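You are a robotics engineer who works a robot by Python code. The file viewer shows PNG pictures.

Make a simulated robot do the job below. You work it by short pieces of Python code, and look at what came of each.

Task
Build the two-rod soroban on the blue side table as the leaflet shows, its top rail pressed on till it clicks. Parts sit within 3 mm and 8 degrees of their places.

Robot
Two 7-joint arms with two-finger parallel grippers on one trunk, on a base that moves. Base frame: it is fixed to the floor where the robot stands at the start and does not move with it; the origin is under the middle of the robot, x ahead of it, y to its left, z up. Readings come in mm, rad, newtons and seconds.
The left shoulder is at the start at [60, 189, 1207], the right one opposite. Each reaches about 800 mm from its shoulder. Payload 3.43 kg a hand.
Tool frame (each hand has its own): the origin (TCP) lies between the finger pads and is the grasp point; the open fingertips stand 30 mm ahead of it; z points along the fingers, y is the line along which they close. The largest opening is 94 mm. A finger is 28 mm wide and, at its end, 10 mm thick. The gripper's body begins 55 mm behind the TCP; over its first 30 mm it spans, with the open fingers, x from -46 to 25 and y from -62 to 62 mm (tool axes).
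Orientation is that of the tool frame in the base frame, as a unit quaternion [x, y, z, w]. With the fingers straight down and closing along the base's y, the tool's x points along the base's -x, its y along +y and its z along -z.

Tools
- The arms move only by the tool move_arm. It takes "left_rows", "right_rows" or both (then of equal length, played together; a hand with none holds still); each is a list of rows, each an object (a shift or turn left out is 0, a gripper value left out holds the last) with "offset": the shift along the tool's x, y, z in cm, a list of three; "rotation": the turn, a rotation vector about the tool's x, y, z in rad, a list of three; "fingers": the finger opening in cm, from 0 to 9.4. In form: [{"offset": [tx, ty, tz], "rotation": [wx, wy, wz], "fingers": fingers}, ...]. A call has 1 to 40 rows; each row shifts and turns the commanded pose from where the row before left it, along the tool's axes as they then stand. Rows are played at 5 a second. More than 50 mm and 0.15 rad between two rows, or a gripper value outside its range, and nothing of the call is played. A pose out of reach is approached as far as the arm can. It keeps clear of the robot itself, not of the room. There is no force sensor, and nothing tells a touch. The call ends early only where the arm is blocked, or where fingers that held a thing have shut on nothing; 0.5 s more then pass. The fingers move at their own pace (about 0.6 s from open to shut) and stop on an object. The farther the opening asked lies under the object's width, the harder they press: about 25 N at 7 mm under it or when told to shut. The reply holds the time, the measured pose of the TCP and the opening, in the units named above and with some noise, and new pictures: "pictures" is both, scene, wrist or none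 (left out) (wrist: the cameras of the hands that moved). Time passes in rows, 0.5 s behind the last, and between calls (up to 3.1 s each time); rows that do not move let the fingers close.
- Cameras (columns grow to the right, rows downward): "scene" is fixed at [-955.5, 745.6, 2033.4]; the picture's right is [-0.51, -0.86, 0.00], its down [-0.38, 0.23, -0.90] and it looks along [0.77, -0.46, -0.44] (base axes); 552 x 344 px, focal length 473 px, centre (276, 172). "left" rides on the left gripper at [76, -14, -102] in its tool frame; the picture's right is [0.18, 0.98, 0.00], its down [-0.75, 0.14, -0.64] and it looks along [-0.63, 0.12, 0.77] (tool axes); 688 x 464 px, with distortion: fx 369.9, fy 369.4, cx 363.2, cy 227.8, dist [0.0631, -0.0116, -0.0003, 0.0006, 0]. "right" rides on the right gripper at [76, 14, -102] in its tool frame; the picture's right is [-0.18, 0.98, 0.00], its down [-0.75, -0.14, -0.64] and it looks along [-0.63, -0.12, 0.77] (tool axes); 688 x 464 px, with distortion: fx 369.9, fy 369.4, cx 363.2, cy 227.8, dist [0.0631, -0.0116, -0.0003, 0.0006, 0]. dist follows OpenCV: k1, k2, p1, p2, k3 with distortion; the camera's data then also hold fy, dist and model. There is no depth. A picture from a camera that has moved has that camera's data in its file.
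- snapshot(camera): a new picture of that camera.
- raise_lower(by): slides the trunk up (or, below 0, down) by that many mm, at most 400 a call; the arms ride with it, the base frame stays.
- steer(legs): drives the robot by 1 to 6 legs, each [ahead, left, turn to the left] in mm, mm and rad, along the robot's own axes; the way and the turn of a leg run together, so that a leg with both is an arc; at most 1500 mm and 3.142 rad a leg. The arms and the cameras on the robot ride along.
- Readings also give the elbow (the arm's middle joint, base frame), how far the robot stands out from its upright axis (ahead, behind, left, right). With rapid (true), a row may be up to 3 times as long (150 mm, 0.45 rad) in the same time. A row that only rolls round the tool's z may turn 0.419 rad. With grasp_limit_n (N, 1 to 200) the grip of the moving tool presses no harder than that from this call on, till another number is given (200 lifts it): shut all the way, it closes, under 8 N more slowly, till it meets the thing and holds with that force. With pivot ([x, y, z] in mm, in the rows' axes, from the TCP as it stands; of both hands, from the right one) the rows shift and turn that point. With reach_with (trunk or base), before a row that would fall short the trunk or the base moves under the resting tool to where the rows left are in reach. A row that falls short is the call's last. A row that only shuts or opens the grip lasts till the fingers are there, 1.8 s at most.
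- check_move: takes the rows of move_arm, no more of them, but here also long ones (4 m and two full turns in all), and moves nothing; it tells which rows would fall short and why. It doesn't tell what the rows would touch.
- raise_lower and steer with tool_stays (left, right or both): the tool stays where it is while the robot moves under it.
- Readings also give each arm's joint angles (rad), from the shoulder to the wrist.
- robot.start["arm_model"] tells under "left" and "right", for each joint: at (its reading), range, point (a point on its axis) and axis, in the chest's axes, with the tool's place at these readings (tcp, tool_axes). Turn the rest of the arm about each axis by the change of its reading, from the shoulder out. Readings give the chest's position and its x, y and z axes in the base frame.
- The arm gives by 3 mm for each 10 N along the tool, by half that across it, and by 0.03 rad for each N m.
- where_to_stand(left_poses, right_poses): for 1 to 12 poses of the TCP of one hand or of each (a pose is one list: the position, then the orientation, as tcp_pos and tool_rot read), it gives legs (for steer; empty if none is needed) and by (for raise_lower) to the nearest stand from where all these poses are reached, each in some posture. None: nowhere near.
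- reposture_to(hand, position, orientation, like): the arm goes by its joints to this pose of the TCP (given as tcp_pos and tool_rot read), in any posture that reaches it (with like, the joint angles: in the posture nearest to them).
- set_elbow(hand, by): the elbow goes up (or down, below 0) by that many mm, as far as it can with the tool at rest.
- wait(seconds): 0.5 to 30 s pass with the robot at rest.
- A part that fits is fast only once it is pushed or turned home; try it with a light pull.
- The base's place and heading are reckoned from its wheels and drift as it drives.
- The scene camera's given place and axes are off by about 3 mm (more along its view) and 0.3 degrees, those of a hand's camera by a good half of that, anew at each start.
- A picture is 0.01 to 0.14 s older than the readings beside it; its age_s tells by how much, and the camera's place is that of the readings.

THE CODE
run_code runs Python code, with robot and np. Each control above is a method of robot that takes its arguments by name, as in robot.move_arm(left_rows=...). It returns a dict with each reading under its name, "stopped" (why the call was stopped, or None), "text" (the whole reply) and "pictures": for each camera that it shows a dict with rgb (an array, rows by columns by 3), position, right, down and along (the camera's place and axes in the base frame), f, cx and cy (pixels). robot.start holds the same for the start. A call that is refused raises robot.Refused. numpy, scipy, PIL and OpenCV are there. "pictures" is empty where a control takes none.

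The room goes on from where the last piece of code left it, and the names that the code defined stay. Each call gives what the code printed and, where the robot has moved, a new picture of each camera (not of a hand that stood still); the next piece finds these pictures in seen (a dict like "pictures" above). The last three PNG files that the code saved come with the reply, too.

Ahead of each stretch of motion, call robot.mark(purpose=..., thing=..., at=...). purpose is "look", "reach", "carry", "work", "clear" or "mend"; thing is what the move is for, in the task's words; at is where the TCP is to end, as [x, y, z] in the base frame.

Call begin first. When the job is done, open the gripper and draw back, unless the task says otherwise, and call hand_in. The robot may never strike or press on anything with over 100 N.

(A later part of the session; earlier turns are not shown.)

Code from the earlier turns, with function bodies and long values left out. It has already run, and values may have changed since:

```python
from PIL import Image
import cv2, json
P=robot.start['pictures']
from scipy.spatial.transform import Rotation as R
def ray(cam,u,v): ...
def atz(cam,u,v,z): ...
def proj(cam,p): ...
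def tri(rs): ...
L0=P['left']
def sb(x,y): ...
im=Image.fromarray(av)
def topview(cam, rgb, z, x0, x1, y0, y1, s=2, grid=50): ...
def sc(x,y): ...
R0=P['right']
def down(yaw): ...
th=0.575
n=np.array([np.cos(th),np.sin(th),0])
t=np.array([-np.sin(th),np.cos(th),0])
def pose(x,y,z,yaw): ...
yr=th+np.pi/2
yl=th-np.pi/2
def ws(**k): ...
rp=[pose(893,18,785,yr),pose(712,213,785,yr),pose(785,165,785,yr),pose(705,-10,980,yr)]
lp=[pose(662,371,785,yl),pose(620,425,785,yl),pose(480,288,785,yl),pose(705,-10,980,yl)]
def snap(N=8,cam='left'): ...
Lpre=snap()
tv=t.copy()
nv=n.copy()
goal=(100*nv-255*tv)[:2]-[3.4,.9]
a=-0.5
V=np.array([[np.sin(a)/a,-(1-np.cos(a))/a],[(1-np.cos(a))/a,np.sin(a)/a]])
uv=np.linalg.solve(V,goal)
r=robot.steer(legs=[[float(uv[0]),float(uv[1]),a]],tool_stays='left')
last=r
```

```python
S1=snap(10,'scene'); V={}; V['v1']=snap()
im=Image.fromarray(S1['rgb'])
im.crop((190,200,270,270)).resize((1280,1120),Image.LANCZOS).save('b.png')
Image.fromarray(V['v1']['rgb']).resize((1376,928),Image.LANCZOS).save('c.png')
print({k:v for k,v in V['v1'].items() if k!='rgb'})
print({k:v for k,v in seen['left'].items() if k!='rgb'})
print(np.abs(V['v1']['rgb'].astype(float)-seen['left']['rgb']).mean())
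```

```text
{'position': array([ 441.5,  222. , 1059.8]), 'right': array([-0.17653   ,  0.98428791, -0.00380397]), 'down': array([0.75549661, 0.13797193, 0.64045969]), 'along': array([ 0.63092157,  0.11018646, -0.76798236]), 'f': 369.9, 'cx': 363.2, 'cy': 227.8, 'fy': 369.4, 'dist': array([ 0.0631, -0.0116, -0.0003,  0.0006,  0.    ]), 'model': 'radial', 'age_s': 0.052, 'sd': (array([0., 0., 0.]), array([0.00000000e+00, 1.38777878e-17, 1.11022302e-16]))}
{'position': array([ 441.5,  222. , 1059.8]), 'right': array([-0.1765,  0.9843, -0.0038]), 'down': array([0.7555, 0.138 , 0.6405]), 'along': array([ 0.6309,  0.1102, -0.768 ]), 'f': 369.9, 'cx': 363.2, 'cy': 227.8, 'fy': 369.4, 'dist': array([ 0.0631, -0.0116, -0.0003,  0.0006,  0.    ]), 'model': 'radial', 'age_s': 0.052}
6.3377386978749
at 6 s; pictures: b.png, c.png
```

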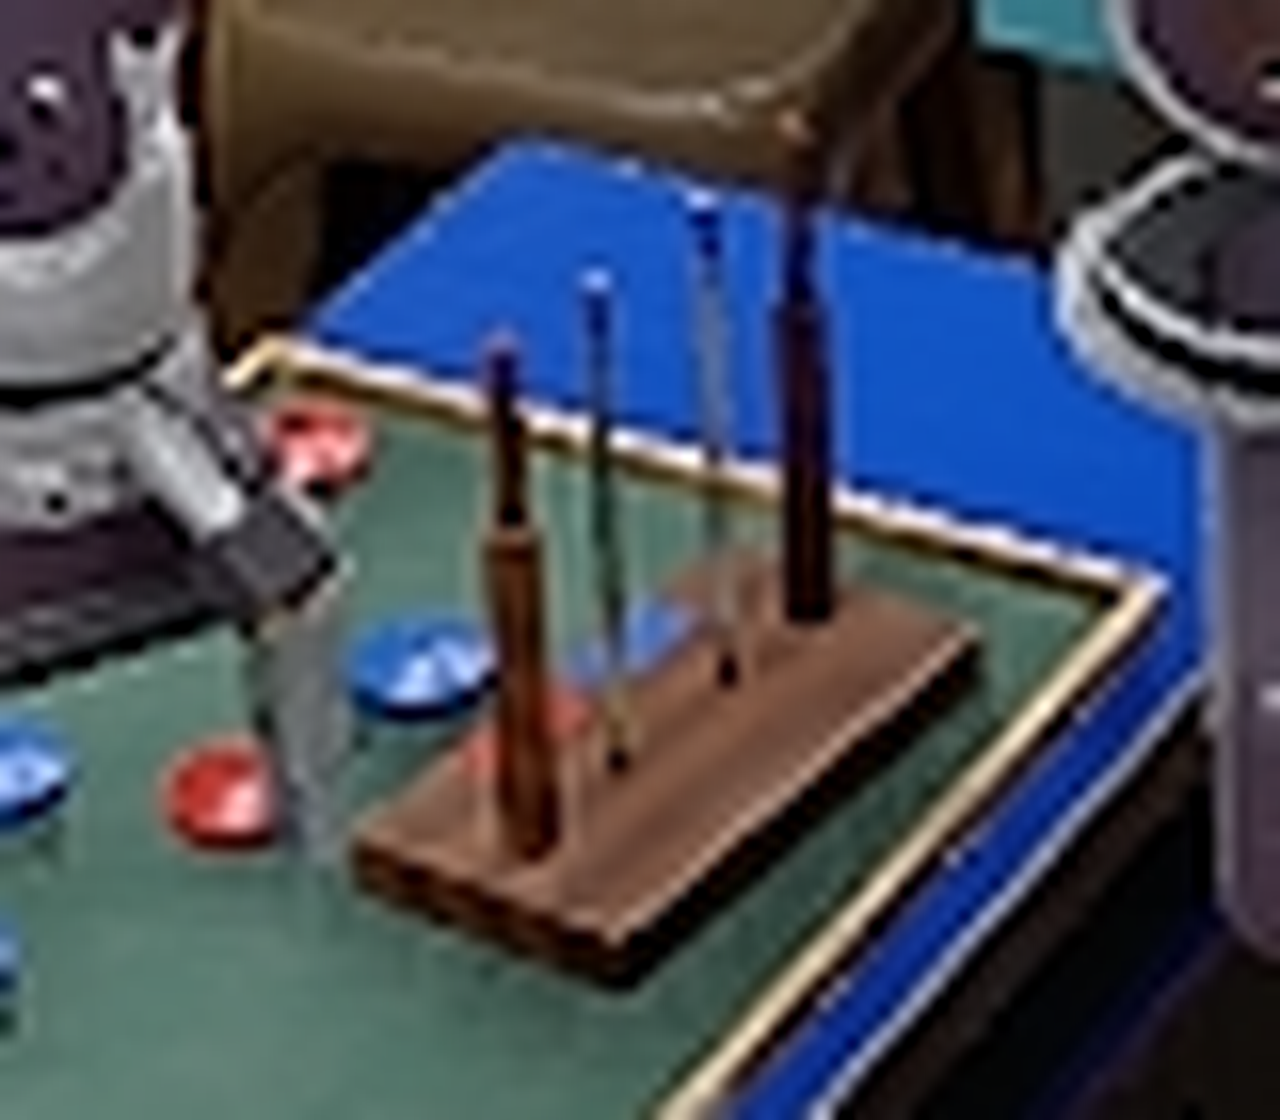

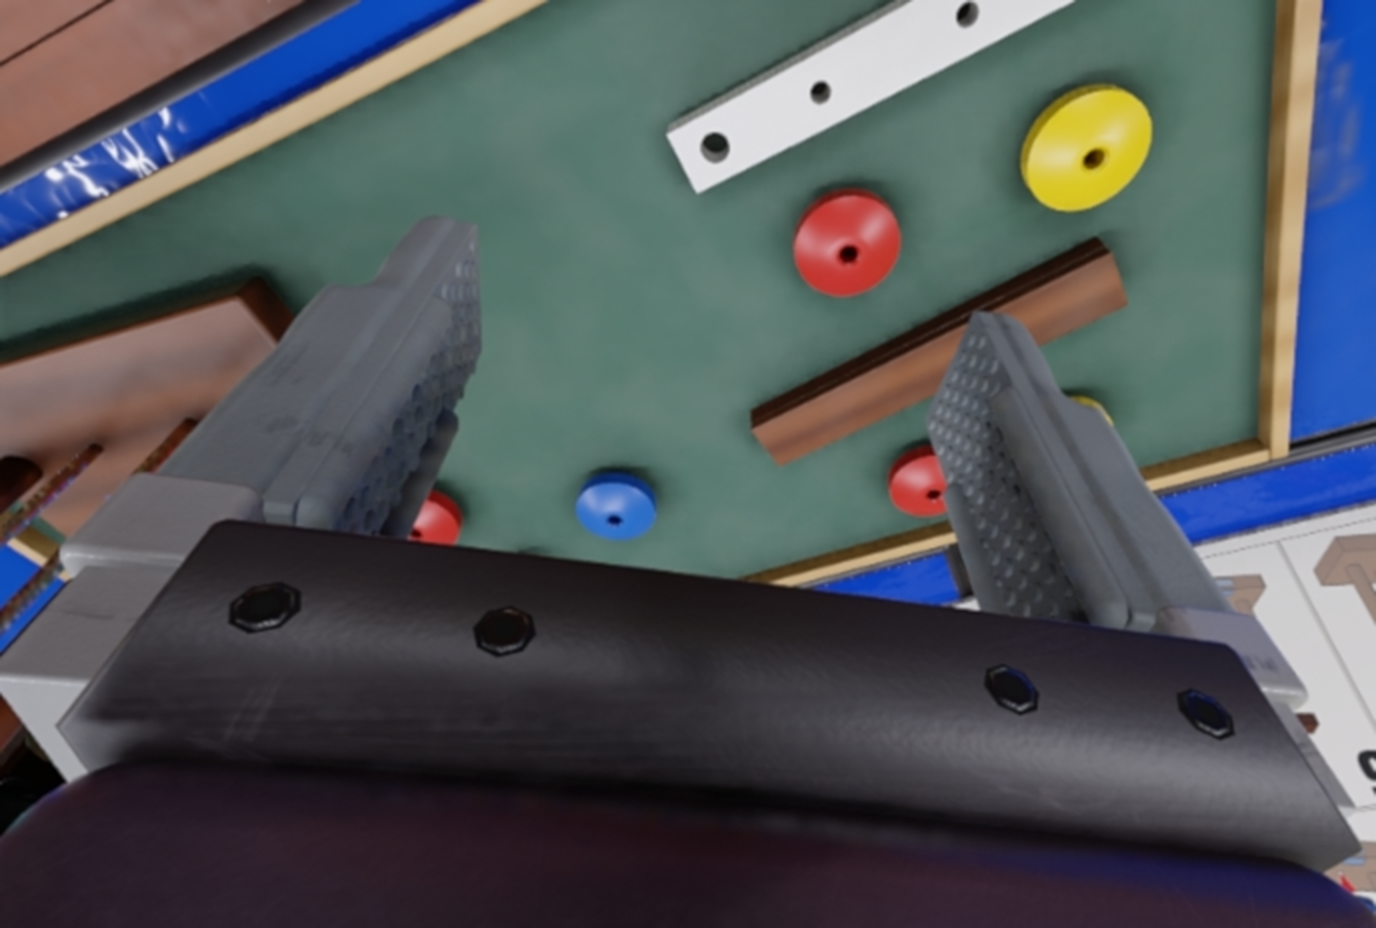

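```python
def sd(x,y): return (190+x/16-.5,200+y/16-.5)
for k,p in dict(post=(530,845),post2=(808,608),c2=(620,942),c3=(975,630),c1=(350,838)).items(): print(k,atz(S1,*sd(*p),774))
cmd={'p':np.array(last['left_tcp_pos'],float),'R':R.from_quat(last['left_tool_rot'])}
log=[]
def plan(wps,step=35,rstep=0.13,fingers=None,ease=True):
    # wps: list of (pos, Rotation); returns rows and the end pose
    from scipy.spatial.transform import Slerp
    ps=[cmd['p']]+[np.array(w[0],float) for w in wps]; Rs=[cmd['R']]+[w[1] for w in wps]
    cost=[max(np.linalg.norm(ps[i+1]-ps[i])/step,(Rs[i].inv()*Rs[i+1]).magnitude()/rstep,1e-6) for i in range(len(wps))]
    cs=np.r_[0,np.cumsum(cost)]
    N=int(np.ceil(cs[-1]))
    if ease and N>=2:
        N+=1; w=np.ones(N); w[0]=w[-1]=.5
    else: w=np.ones(N)
    ss=np.clip(np.cumsum(w)/w.sum()*cs[-1],0,cs[-1])
    sl=Slerp(cs,R.concatenate(Rs)); PP=np.array(ps)
    rows=[];p=cmd['p'];Q=cmd['R']
    for s in ss:
        p2=np.array([np.interp(s,cs,PP[:,k]) for k in range(3)]);Q2=sl(s)
        row={'offset':[float(x) for x in Q.inv().apply(p2-p)/10],'rotation':[float(x) for x in (Q.inv()*Q2).as_rotvec()]}
        if fingers is not None: row['fingers']=fingers
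        rows.append(row);p,Q=p2,Q2
    return rows,p,Q
def rep(r):
    global last
    last=r
    m=np.array(r['left_tcp_pos']);Q=R.from_quat(r['left_tool_rot'])
    log.append((cmd['p'].copy(),cmd['R'],m,Q))
    print('t',r['t'],'tcp',m,'err',(m-cmd['p']).round(1),'rerr',(Q*cmd['R'].inv()).as_rotvec().round(4),'open',r['left_opening'],'chest',r['chest position'],'stop',r['stopped'])
def go(wps,step=35,fingers=None,ease=True,**kw):
    rows,p,Q=plan(wps,step,fingers=fingers,ease=ease)
    r=robot.move_arm(left_rows=rows,**kw)
    cmd['p'],cmd['R']=p,Q
    rep(r)
    if r['stopped']: print(r['text']); raise RuntimeError('stopped')
    return r
def grip(f,**kw):
    r=robot.move_arm(left_rows=[{'fingers':f}],**kw);rep(r);return r
def show(c,name='c.png',box=None,s=2,g=1):
    a=c['rgb'] if isinstance(c,dict) else c
    if g!=1: a=np.clip(255*(a/255.)**g,0,255).astype(np.uint8)
    i=Image.fromarray(a)
    if box: i=i.crop(box)
    i.resize((int(i.width*s),int(i.height*s)),Image.BICUBIC).save(name)
YAW=-1.06
robot.mark(purpose='reach',thing='first blue bead',at=[771,38,790])
go([([625,120,1000],down(YAW))])
V['v2']=snap();show(V['v2'])
```

```text
post [669.60288668  50.73038242 774.        ]
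post2 [734.85178459 -70.16156968 774.        ]
c2 [615.73121732  48.75596071 774.        ]
c3 [ 699.36894619 -107.02246512  774.        ]
c1 [698.71047642  92.77397561 774.        ]
t 9.4 tcp [ 625.   118.5 1002.1] err [ 0.  -1.5  2.1] rerr [0.0055 0.0014 0.0011] open 93.9 chest [222.7, -159.9, 1206.4] stop None
at 9 s; pictures: scene, left, c.png
```

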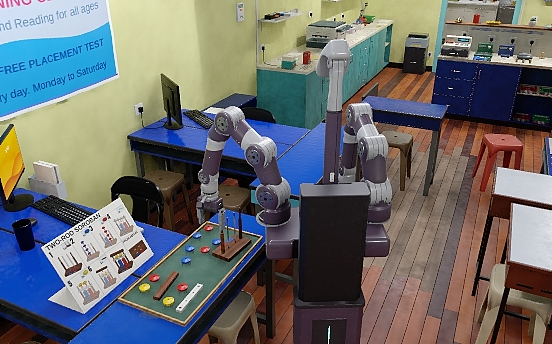

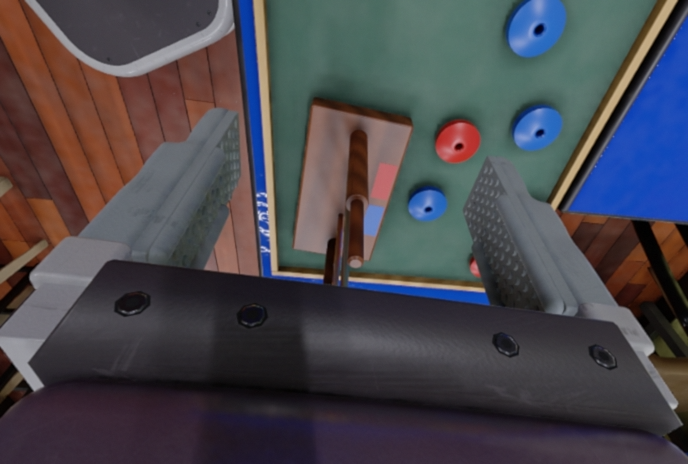

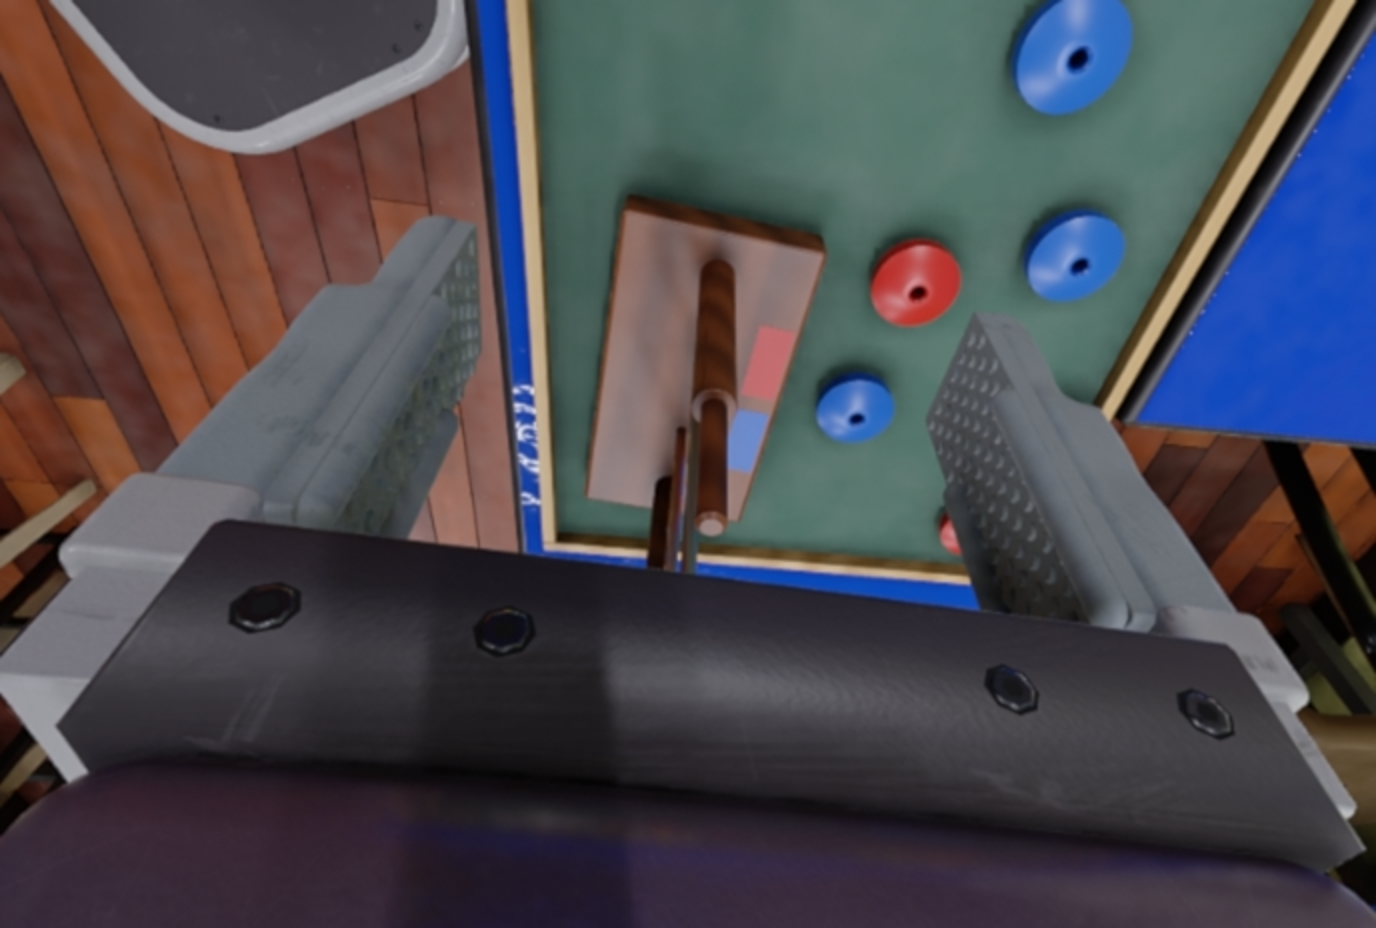

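```python
S2=snap(8,'scene');show(S2,'b.png',(170,170,270,270),11)
def h(x,y): return (x/2-.5,y/2-.5)
for k,(a,b) in dict(blue=((614,519),(1077,58)),red=((416,532),(918,292)),c2=((237,294),(625,209)),c2b=((252,279),(630,197))).items():
    print(k,tri([ray(V['v1'],*h(*a)),ray(V['v2'],*h(*b))]))
def camtool(c,r):
    Q=R.from_quat(r['left_tool_rot']);return Q.inv().apply(c['position']-r['left_tcp_pos']).round(2),Q.inv().apply([c['right'],c['down'],c['along']]).round(4)
print(camtool(V['v2'],last));print(camtool(L0,robot.start))
print(camtool(V['v1'],{'left_tcp_pos':[517.9, 236.1, 954.8],'left_tool_rot':[0.005, 1.0, -0.002, 0.0]}))
```

```text
blue (array([722.11733366, 211.22394152, 782.59775217]), [0.4503542677873099, 0.450354267787356])
red (array([752.03319265, 108.53564382, 780.79243679]), [0.23778032581033534, 0.23778032581028719])
c2 (array([621.02085444,  52.04957321, 782.1212825 ]), [0.8693976804130753, 0.8693976804132163])
c2b (array([621.27890366,  52.22446046, 768.81303978]), [1.5488182053160577, 1.548818205316062])
(array([  77.  ,  -14.03, -102.5 ]), array([[ 0.1827,  0.9832,  0.0015],
       [-0.7534,  0.141 , -0.6423],
       [-0.6317,  0.1162,  0.7665]]))
(array([  75.61,  -15.11, -103.12]), array([[ 1.833e-01,  9.831e-01, -1.000e-04],
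       [-7.519e-01,  1.400e-01, -6.443e-01],
       [-6.332e-01,  1.182e-01,  7.648e-01]]))
(array([  76.25,  -15.28, -104.94]), array([[ 1.864e-01,  9.825e-01, -1.000e-04],
       [-7.541e-01,  1.430e-01, -6.410e-01],
       [-6.298e-01,  1.196e-01,  7.675e-01]]))
at 9 s; pictures: b.png
```

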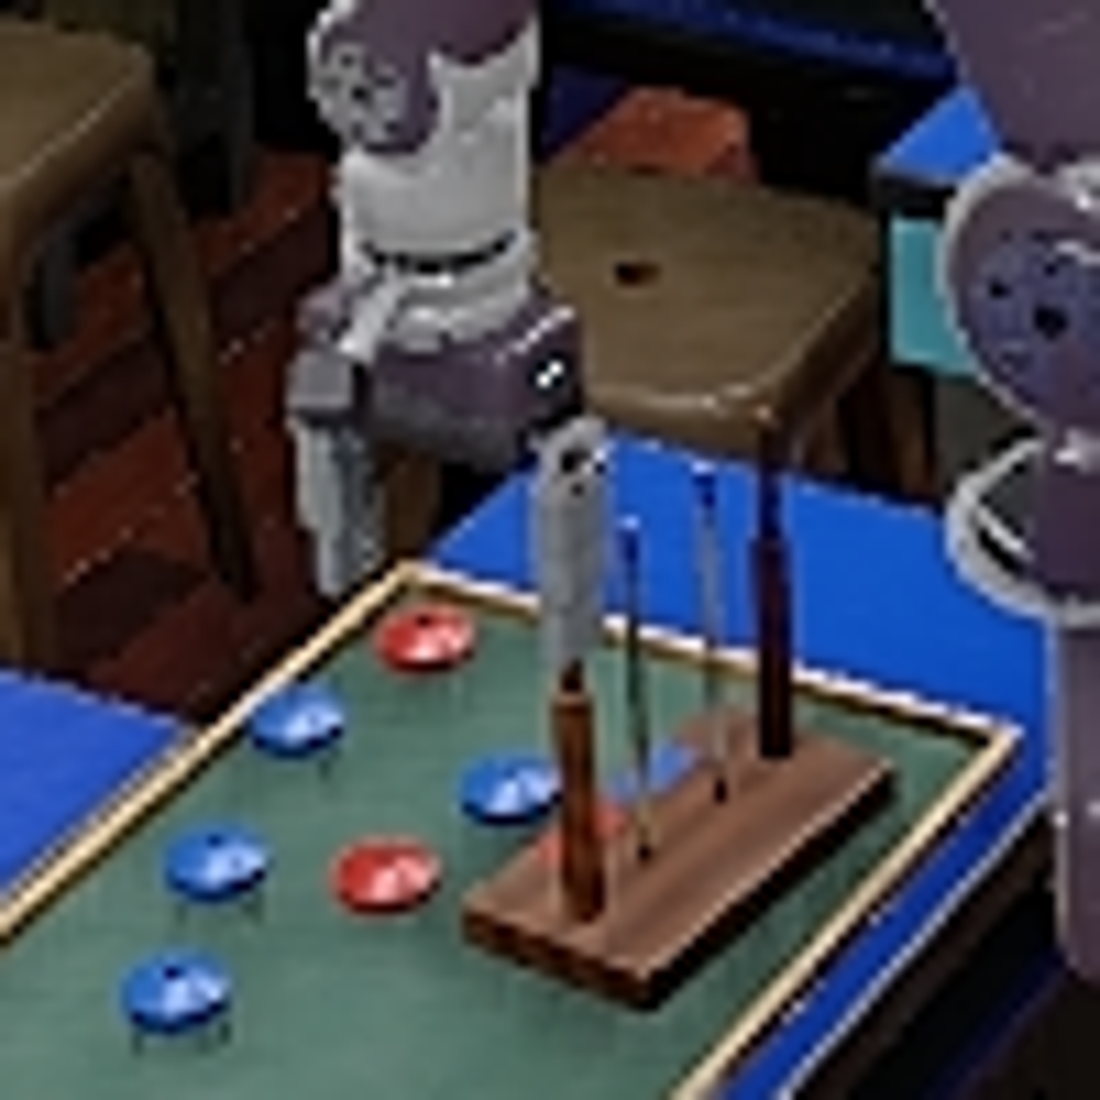

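```python
go([([742,32,1000],down(YAW))],fingers=7.0)
V['v3']=snap();show(V['v3']);print(camtool(V['v3'],last))
```

```text
t 11.2 tcp [ 741.6   28.9 1000. ] err [-0.4 -3.1  0. ] rerr [0.002  0.0035 0.0011] open 70.2 chest [221.9, -161.2, 1206.3] stop None
(array([  77.22,  -12.88, -103.31]), array([[ 1.834e-01,  9.830e-01,  1.000e-04],
       [-7.538e-01,  1.407e-01, -6.419e-01],
       [-6.310e-01,  1.176e-01,  7.668e-01]]))
at 11 s; pictures: scene, left, c.png
```

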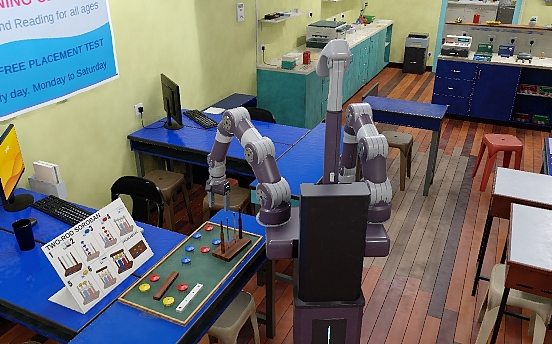

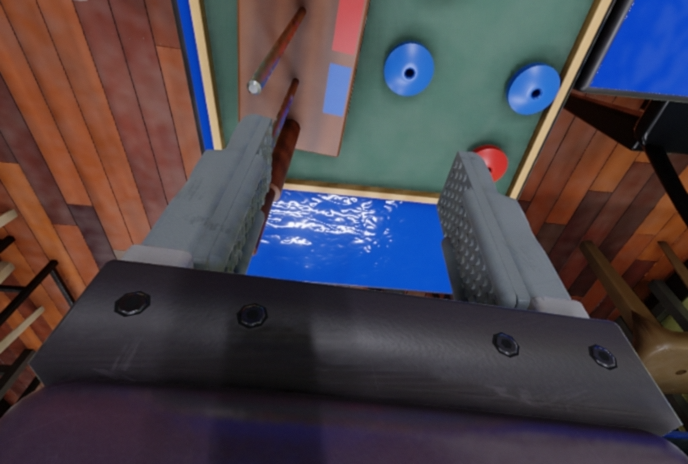

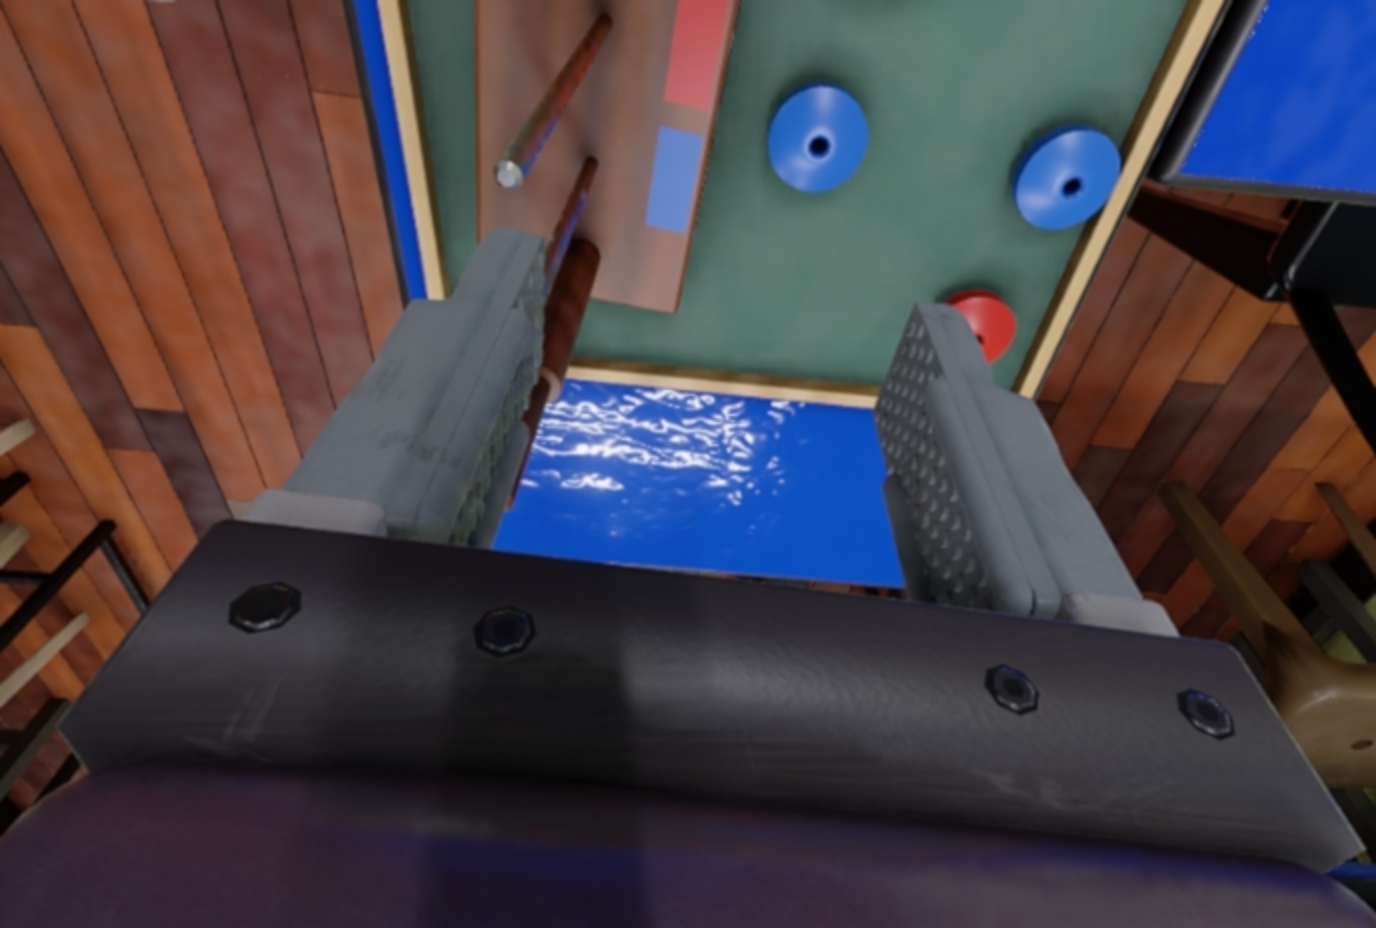

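```python
for k,(a,b) in dict(blue=((856,418),(819,146)),c4=((737,519),(677,311)),bm=((769,415),(703,135)),bm2=((752,472),(687,234)),rm=((773,402),(710,109))).items():
    print(k,tri([ray(V['v2'],*h(*a)),ray(V['v3'],*h(*b))]))
for k,p in dict(rodR=(604,22),rodB=(591,164),post=(581,256),blue4=(1072,186)).items():print(k,atz(V['v3'],*h(*p),781))
show(V['v3'],'a.png',(220,0,450,170),6)
show(V['v2'],'b.png',(280,90,490,290),6)
S3=snap(8,'scene');show(S3,'c.png',(185,160,270,270),10)
```

```text
blue (array([786.50189414,  36.56035884, 777.26133779]), [0.3618973285035813, 0.36189732850356326])
c4 (array([787.0893816 , -64.15123086, 776.98505726]), [1.1651057391597635, 1.165105739159871])
bm (array([745.46903497,  10.10075632, 782.47791876]), [0.2032392997334701, 0.20323929973341626])
bm2 (array([766.67139762, -28.11769172, 780.01880952]), [0.20061210448588923, 0.20061210448576483])
rm (array([740.79369645,  19.39774477, 784.34956243]), [0.9182604573973565, 0.9182604573974729])
rodR [692.61379381  16.97001945 781.        ]
rodB [716.83146375 -29.67472711 781.        ]
post [735.71590295 -67.30659444 781.        ]
blue4 [880.72796233  93.93972177 781.        ]
at 11 s; pictures: a.png, b.png, c.png
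```

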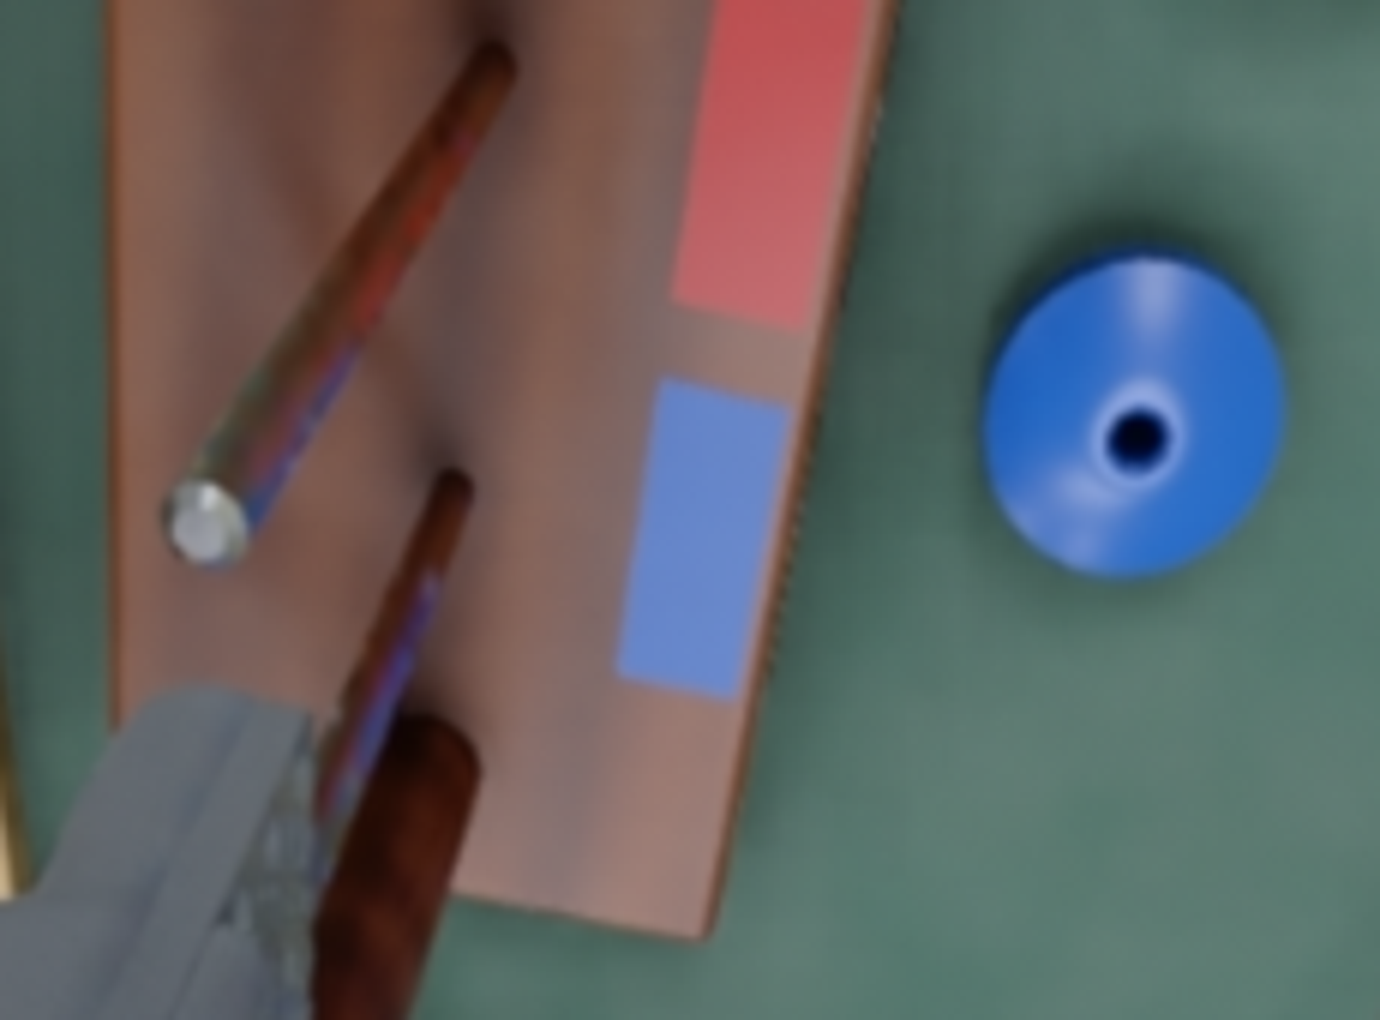

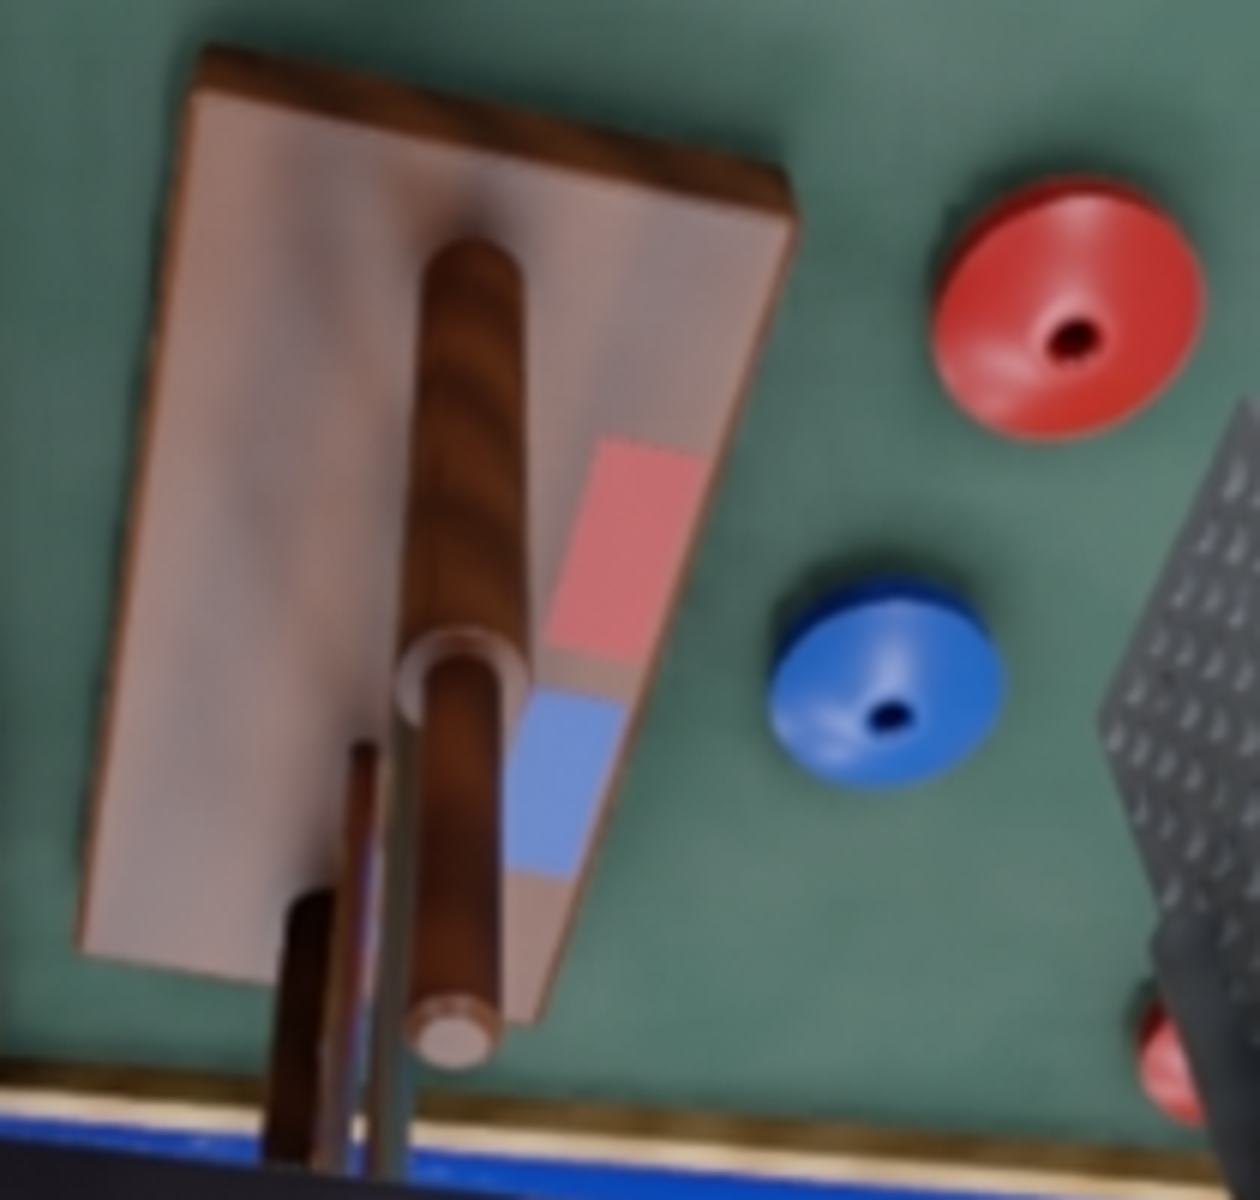

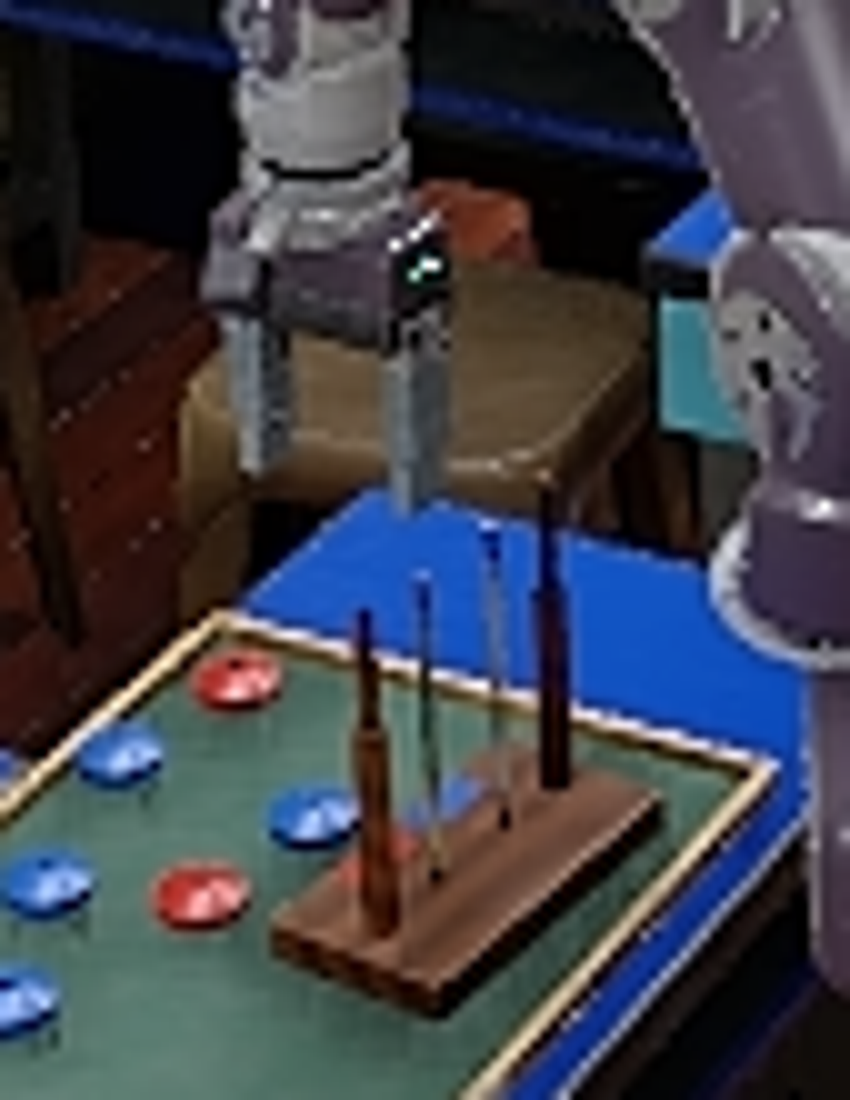

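```python
YAW=-1.092
go([([780,37,985],down(YAW)),([786,38,950],down(YAW)),([786,38,860],down(YAW))],fingers=6.4,step=30)
V['v4']=snap();show(V['v4']);print(camtool(V['v4'],last))
```

```text
t 13.1 tcp [784.8  37.1 861.4] err [-1.2 -0.9  1.4] rerr [-0.0034  0.0021  0.0009] open 64.0 chest [222.3, -161.2, 1206.3] stop None
(array([  75.25,  -14.75, -102.01]), array([[ 1.860e-01,  9.826e-01, -9.000e-04],
       [-7.526e-01,  1.419e-01, -6.431e-01],
       [-6.317e-01,  1.203e-01,  7.658e-01]]))
at 13 s; pictures: scene, left, c.png
```

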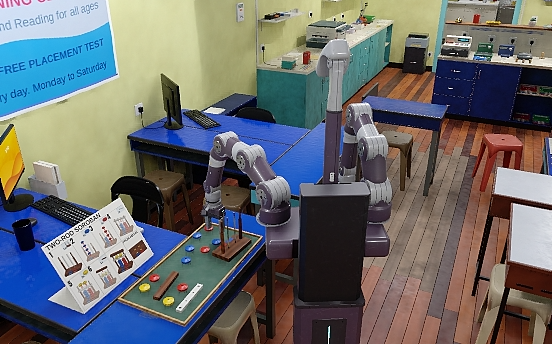

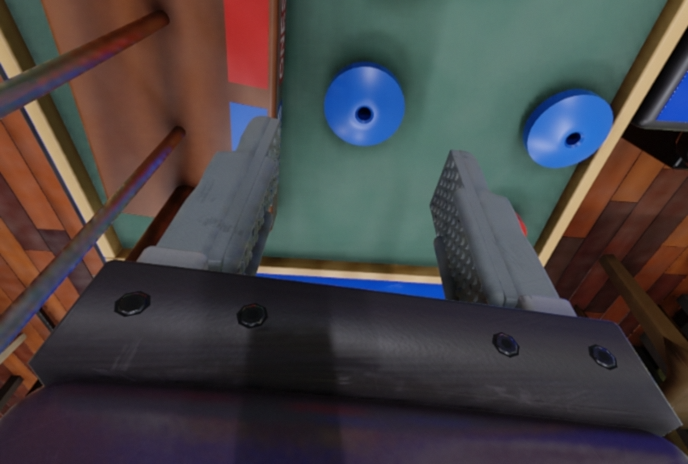

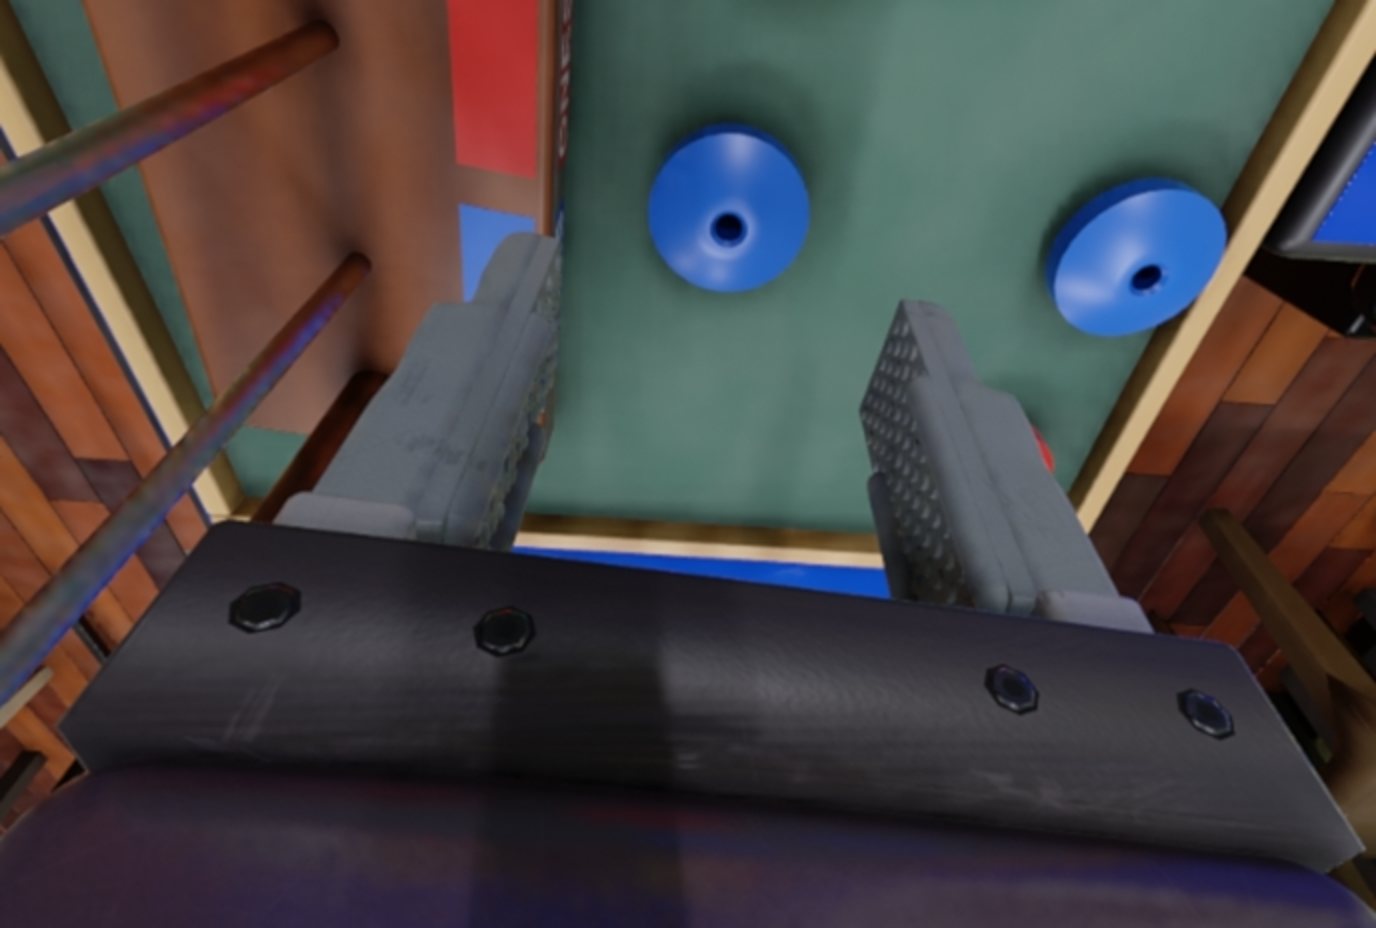

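```python
from scipy.optimize import least_squares
from scipy.ndimage import map_coordinates, gaussian_filter
K1,K2,P1,P2=0.0631,-0.0116,-0.0003,0.0006
def pj(o,M,X):
    q=(X-o)@M; z=np.maximum(q[:,2],1); x=q[:,0]/z;y=q[:,1]/z;r2=np.minimum(x*x+y*y,3);k=1+K1*r2+K2*r2*r2
    return np.stack([363.2+369.9*(x*k+2*P1*x*y+P2*(r2+2*x*x)),227.8+369.4*(y*k+P1*(r2+2*y*y)+2*P2*x*y)],1)
def campose(v,m):
    c=V[v];M=np.stack([c['right'],c['down'],c['along']],1)
    M=M@R.from_rotvec([m['mr0']/1e3,m['mr1']/1e3,m['mr2']/1e3]).as_matrix()
    d=np.array([m.get(f'{v}_{i}',0.) for i in range(6)])
    return c['position']+d[:3],R.from_rotvec(d[3:]/1e3).as_matrix()@M
Z=np.array([0,0,1.])
def FP(m,u,w,z):
    c,s=np.cos(m['psi']),np.sin(m['psi']);return np.array([m['fx']+u*c-w*s,m['fy']+u*s+w*c,m['zb']+z])
def seg(a,b,N,e=.1):
    s=np.linspace(e,1-e,N)[:,None];d=(b-a)/np.linalg.norm(b-a);return a+(b-a)*s,np.tile(d,(N,1))
def circ(c,r,o,a0,a1,N,ax=Z):
    e1=o-c;e1=e1-ax*(e1@ax);e1/=np.linalg.norm(e1);e2=np.cross(ax,e1)
    a=np.radians(np.linspace(a0,a1,N))[:,None]
    return c+r*(np.cos(a)*e1+np.sin(a)*e2),-np.sin(a)*e1+np.cos(a)*e2
def cyl(a,b,r,o,sg,N,e=.05):
    e1=o-a;e1[2]=0;D=np.linalg.norm(e1);e1/=D;e2=np.cross(Z,e1);k=min(r/D,.99)
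    f=r*(k*e1+sg*np.sqrt(1-k*k)*e2);return seg(a+f,b+f,N,e)
def curve(name,m,o):
    k=name.split(':')
    if k[0] in('rod','foot','tip','mark','post','pin','ptip','sh'): s=1 if k[1]=='B' else -1
    if k[0]=='rod':
        z0,z1=(float(k[3]),float(k[4])) if len(k)>3 else (0,m['hr']-2)
        return cyl(FP(m,s*m['d'],0,z0),FP(m,s*m['d'],0,z1),m['rr'],o,int(k[2]),24)
    if k[0]=='foot': return circ(FP(m,s*m['d'],0,0),m['rr'],o,-60,60,5)
    if k[0]=='tip': return circ(FP(m,s*m['d'],0,m['hr']),m['rt'],o,0,330,12)
    if k[0]=='post': return cyl(FP(m,s*m['D'],0,0),FP(m,s*m['D'],0,m['hs']),m['rp'],o,int(k[2]),16)
    if k[0]=='pin':
        z0,z1=(float(k[3]),float(k[4])) if len(k)>3 else (m['hs']+12,m['hp']-2)
        return cyl(FP(m,s*m['D'],0,z0),FP(m,s*m['D'],0,z1),m['ru'],o,int(k[2]),12)
    if k[0]=='ptip': return circ(FP(m,s*m['D'],0,m['hp']),m['rpt'],o,0,340,18)
    if k[0]=='sh': return circ(FP(m,s*m['D'],0,m['hs']),m['ru'],o,-70,70,8)
    if k[0]=='mark':
        c=[FP(m,s*m['dm']+a*m['ml'],w,.1) for a,w in((-1,m['w1']),(1,m['w1']),(1,m['w2']),(-1,m['w2']))]
        i=int(k[2]);return seg(c[i],c[(i+1)%4],12 if i%2==0 else 7,.15)
    if k[0]=='far': return circ(np.array([m[k[1]+'x'],m[k[1]+'y'],m['zt']-m['c1']]),m['Rb'],o,100,260,20)
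    if k[0]=='near': return circ(np.array([m[k[1]+'x'],m[k[1]+'y'],m['zt']-m['c2']]),m['Rb'],o,-65,65,16)
    if k[0]=='hole': return circ(np.array([m[k[1]+'x'],m[k[1]+'y'],m['zt']-m['ch']]),m['rh'],o,0,330,12)
    return EXTRA[k[0]](k,m,o)
EXTRA={}
def gmask(op):
    # gripper's own outline in the left picture
    k=(94-op)/30.
    a=np.array([(60,550),(130,470),(165,465),(250,350),(325,280),(375,280),(420,210),(483,218),(486,355),(460,440),(420,545)],float)
    b=np.array([(265,520),(285,490),(312,487),(380,370),(430,298),(468,298),(500,228),(562,232),(560,385),(548,460),(515,555)],float)
    c=np.array([(970,615),(940,495),(922,425),(972,306),(1020,313),(1065,390),(1108,403),(1215,600),(1270,615),(1310,700)],float)
    d=np.array([(887,605),(864,485),(855,412),(900,294),(945,302),(980,385),(1020,392),(1120,592),(1145,595),(1165,640)],float)
    body=np.array([(-5,650),(55,540),(215,512),(1235,635),(1320,690),(1380,840),(1380,930),(-5,930)]) if op>75 else np.array([(-5,800),(50,720),(210,512),(1235,635),(1380,850),(1380,930),(-5,930)])
    M=np.zeros((464,688),np.uint8)
    for p in (a+(b-a)*k,c+(d-c)*k,body): cv2.fillPoly(M,[(p/2).round().astype(np.int32)],1)
    return cv2.dilate(M,np.ones((5,5),np.uint8))
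def search(v,name,m,rng):
    c=V[v]
    if 'sm' not in c:
        c['sm']=gaussian_filter(c['rgb'].astype(float),(.6,.6,0))
    if 'mask' not in c: c['mask']=gmask(c['op'])
    o,M=campose(v,m);X,T=curve(name,m,o);p=pj(o,M,X);tt=pj(o,M,X+T*.1)-p;tt/=np.linalg.norm(tt,axis=1)[:,None]
    nn=np.stack([-tt[:,1],tt[:,0]],1)
    s=np.arange(-rng-.5,rng+.51,.1)
    I=0
    for dt in(-.7,0,.7):
        q=p[:,None]+nn[:,None]*s[None,:,None]+tt[:,None]*dt
        I=I+np.stack([map_coordinates(c['sm'][...,k],[q[...,1],q[...,0]],order=1,mode='nearest') for k in range(3)],-1)/3
    G=np.linalg.norm(I[:,10:]-I[:,:-10],axis=2);G=gaussian_filter(G,(0,3),mode='nearest');s=s[5:-5]
    j=G.argmax(1);g=G.max(1);q=p+nn*s[j][:,None]
    ok=(j>0)&(j<len(s)-1)&(g>5)&(q[:,0]>3)&(q[:,0]<684)&(q[:,1]>3)&(q[:,1]<460)
    ii=np.clip(p.round().astype(int),0,[687,463]);ok&=(c['mask'][ii[:,1],ii[:,0]]==0)|name.startswith('h')&(not name.startswith('hole'))
    return ok,q,nn,np.clip(g/20,.3,1)
def fit(m,obs,free,prior={},rngs=(4,2.5,1.5),posefree=True,sp=.7,sr=2.,verbose=True,sig=.5):
    free=list(free);prior=dict(prior)
    if posefree:
        for v in obs:
            for i in range(6):
                k=f'{v}_{i}';free.append(k);m.setdefault(k,0.);prior[k]=(0,sp if i<3 else sr)
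    for k in free:
        if k not in prior: prior[k]=(m[k],20)
    for rng in rngs:
        D={v:[(nm,)+search(v,nm,m,rng) for nm in obs[v]] for v in obs}
        def rv(v,mm):
            o,M=campose(v,mm);dd=[d for d in D[v] if d[1].any()]
            X=np.concatenate([curve(d[0],mm,o)[0][d[1]] for d in dd])
            q,nn,w=[np.concatenate([d[i][d[1]] for d in dd]) for i in(2,3,4)]
            return ((pj(o,M,X)-q)*nn).sum(1)*w/sig
        for it in range(4):
            r0={v:rv(v,m) for v in obs};r=np.concatenate(list(r0.values()))
            J=[]
            for k in free:
                mm=dict(m);e=1e-5 if 'psi' in k else 1e-3;mm[k]+=e
                own=k.split('_')[0] if k.split('_')[0] in obs else None
                J.append(np.concatenate([(rv(v,mm)-r0[v])/e if own in(None,v) else 0*r0[v] for v in obs]))
            J=np.array(J).T;w=1/(1+(r/.8)**2)
            Pm=np.array([1/prior[k][1]**2 for k in free]);x0=np.array([m[k]-prior[k][0] for k in free])
            H=J.T@(J*w[:,None])+np.diag(Pm);dx=-np.linalg.solve(H,J.T@(w*r)+Pm*x0)
            for k,d in zip(free,dx): m[k]+=d
    sdv=np.sqrt(np.diag(np.linalg.inv(H)))
    if verbose:
        print('n',len(r),'med',(np.median(abs(r))*sig).round(3),', '.join(f'{k}={m[k]:.{4 if "psi" in k else 2}f}({s:.2f})' for k,s in zip(free,sdv) if k.split('_')[0] not in obs))
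        if posefree:
            for v in obs: print(v,np.round([m[f'{v}_{i}'] for i in range(6)],2),np.round([sdv[free.index(f'{v}_{i}')] for i in range(6)],2))
    return D
def over(v,m,names,fn='c.png',box=(0,0,688,464),s=2,D=None,g=1):
    a=np.clip(255*(V[v]['rgb']/255.)**g,0,255).astype(np.uint8)
    a=np.array(Image.fromarray(a).crop(box).resize((int((box[2]-box[0])*s),int((box[3]-box[1])*s)),Image.BICUBIC))
    o,M=campose(v,m)
    for nm in names:
        for p in pj(o,M,curve(nm,m,o)[0]):
            p=(p+.5-box[:2])*s-.5
            if abs(p).max()<1e4: cv2.circle(a,tuple(int(round(x)) for x in p),1,(0,255,0),-1)
    Image.fromarray(a).save(fn)
V['v1']['op']=V['v2']['op']=94;V['v3']['op']=70;V['v4']['op']=64
for k,(a,b,c) in dict(blue=((856,418),(819,146),(728,228)),rm=((773,402),(710,109),(535,178)),b4=(None,(1072,186),(1146,277)),rB=(None,(591,164),(357,266)),rR=(None,(604,22),(319,36))).items():
    print(k,tri([ray(V[v],*h(*p)) for v,p in zip(('v2','v3','v4'),(a,b,c)) if p]))
for p in [(761,326),(795,332),(742,394),(773,402),(769,415),(752,472),(717,275)]: print(atz(V['v2'],*h(*p),781))
print(atz(V['v2'],*h(1079,266),781))
for z in (930,935,940,945,950): print(atz(V['v2'],*h(711,527),z),atz(V['v3'],*h(507,176),z))
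```

```text
blue (array([785.65831817,  36.54230837, 778.83254864]), [0.4619740340827861, 0.8263691191485021, 0.9655115791816111])
rm (array([740.4706008,  19.455024 , 785.3379824]), [0.7613036699540414, 1.1492520933904662, 0.5414991138288666])
b4 (array([882.72006782,  93.3942194 , 777.3116033 ]), [0.6080650074091709, 0.6080650074092127])
rB (array([716.3403708 , -26.88796832, 788.66890729]), [0.09015107325162473, 0.09015107325177053])
rR (array([692.7751126 ,  18.73133233, 789.60871393]), [0.23301477586245622, 0.2330147758622242])
[706.47373927  47.3566595  781.        ]
[721.73891951  55.64479826 781.        ]
[725.84744179  10.29610967 781.        ]
[741.99710996  16.96939841 781.        ]
[746.13743288   9.15783565 781.        ]
[765.99207372 -27.67184318 781.        ]
[672.52738619  54.39878647 781.        ]
[798.98625213 164.08849795 781.        ]
[683.6996295  39.9383967 930.       ] [692.60545968  10.71781619 930.        ]
[680.59964008  43.88872822 935.        ] [692.61394298  12.99264867 935.        ]
[677.49965067  47.83905974 940.        ] [692.62242629  15.26748115 940.        ]
[674.39966126  51.78939127 945.        ] [692.63090959  17.54231364 945.        ]
[671.29967184  55.73972279 950.        ] [692.63939289  19.81714612 950.        ]
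at 13 s; pictures: none, as the robot has not moved
```

```python
m=dict(mr0=0,mr1=0,mr2=0,fx=704.7,fy=-6.3,psi=-1.092,zb=781,d=26.2,D=68.5,rr=3,rt=2,hr=164,hp=168,hs=115,rp=8,ru=5,rpt=4,dm=26,ml=21,w1=27.5,w2=44,zt=780,c1=6,c2=11,Rb=21.5,rh=4,ch=1,
 b1x=785.7,b1y=36.5,b2x=881.5,b2y=93.6,b3x=799,b3y=164,b4x=722,b4y=211,r1x=752,r1y=108.5)
bead=lambda b:[f'far:{b}',f'near:{b}',f'hole:{b}']
mark=lambda s,ii=(0,1,2,3):[f'mark:{s}:{i}' for i in ii]
rod=lambda s:[f'rod:{s}:1',f'rod:{s}:-1',f'foot:{s}']
obs={'v2':bead('b1')+bead('b3')+bead('b4')+bead('r1')+mark('R')+mark('B',(1,2,3))+['post:R:1','post:R:-1','pin:R:1','pin:R:-1','ptip:R','sh:R','foot:B'],
 'v3':bead('b1')+bead('b2')+mark('R',(0,1,2))+mark('B')+rod('R')+rod('B')+['tip:R'],
 'v4':bead('b1')+bead('b2')+mark('R',(0,1,2))+mark('B',(0,3))+rod('R')+rod('B')}
glob=[k for k in m]
PR={f'mr{i}':(0,3.5) for i in range(3)};PR.update(ch=(1,.01),psi=(-1.09,.1))
D=fit(m,obs,glob,PR,rngs=(3,2.5,2,1.5))
for v,f in zip(obs,'abc'): over(v,m,obs[v],f+'.png',(0,0,688,320),2.2)
```

```text
n 745 med 0.106 mr0=-0.35(1.59), mr1=-0.88(2.24), mr2=-0.27(2.48), fx=704.06(0.60), fy=-6.75(0.82), psi=-1.0950(0.00), zb=781.93(1.33), d=26.06(0.14), D=68.23(1.30), rr=2.94(0.03), rt=1.78(0.08), hr=163.03(1.09), hp=166.33(1.55), hs=105.82(1.86), rp=8.21(0.10), ru=4.69(0.10), rpt=3.46(0.09), dm=26.02(0.14), ml=21.15(0.12), w1=25.72(0.15), w2=45.85(0.24), zt=780.13(1.40), c1=6.39(0.21), c2=14.74(0.24), Rb=20.96(0.13), rh=3.52(0.05), ch=1.00(0.01), b1x=785.57(0.70), b1y=36.38(0.79), b2x=881.54(1.07), b2y=93.10(0.90), b3x=800.33(0.77), b3y=163.68(0.76), b4x=724.66(0.62), b4y=211.39(0.75), r1x=753.37(0.60), r1y=107.41(0.66)
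v2 [ 0.19 -0.14 -0.31 -0.77 -0.04  0.49] [0.6  0.6  0.59 1.53 1.42 1.62]
v3 [-0.48 -0.26  0.46 -0.39  0.71 -0.05] [0.46 0.56 0.54 1.58 1.25 1.4 ]
v4 [ 0.28  0.4  -0.14  0.88 -0.56 -0.54] [0.52 0.55 0.6  1.53 1.3  1.38]
at 13 s; pictures: a.png, b.png, c.png
```

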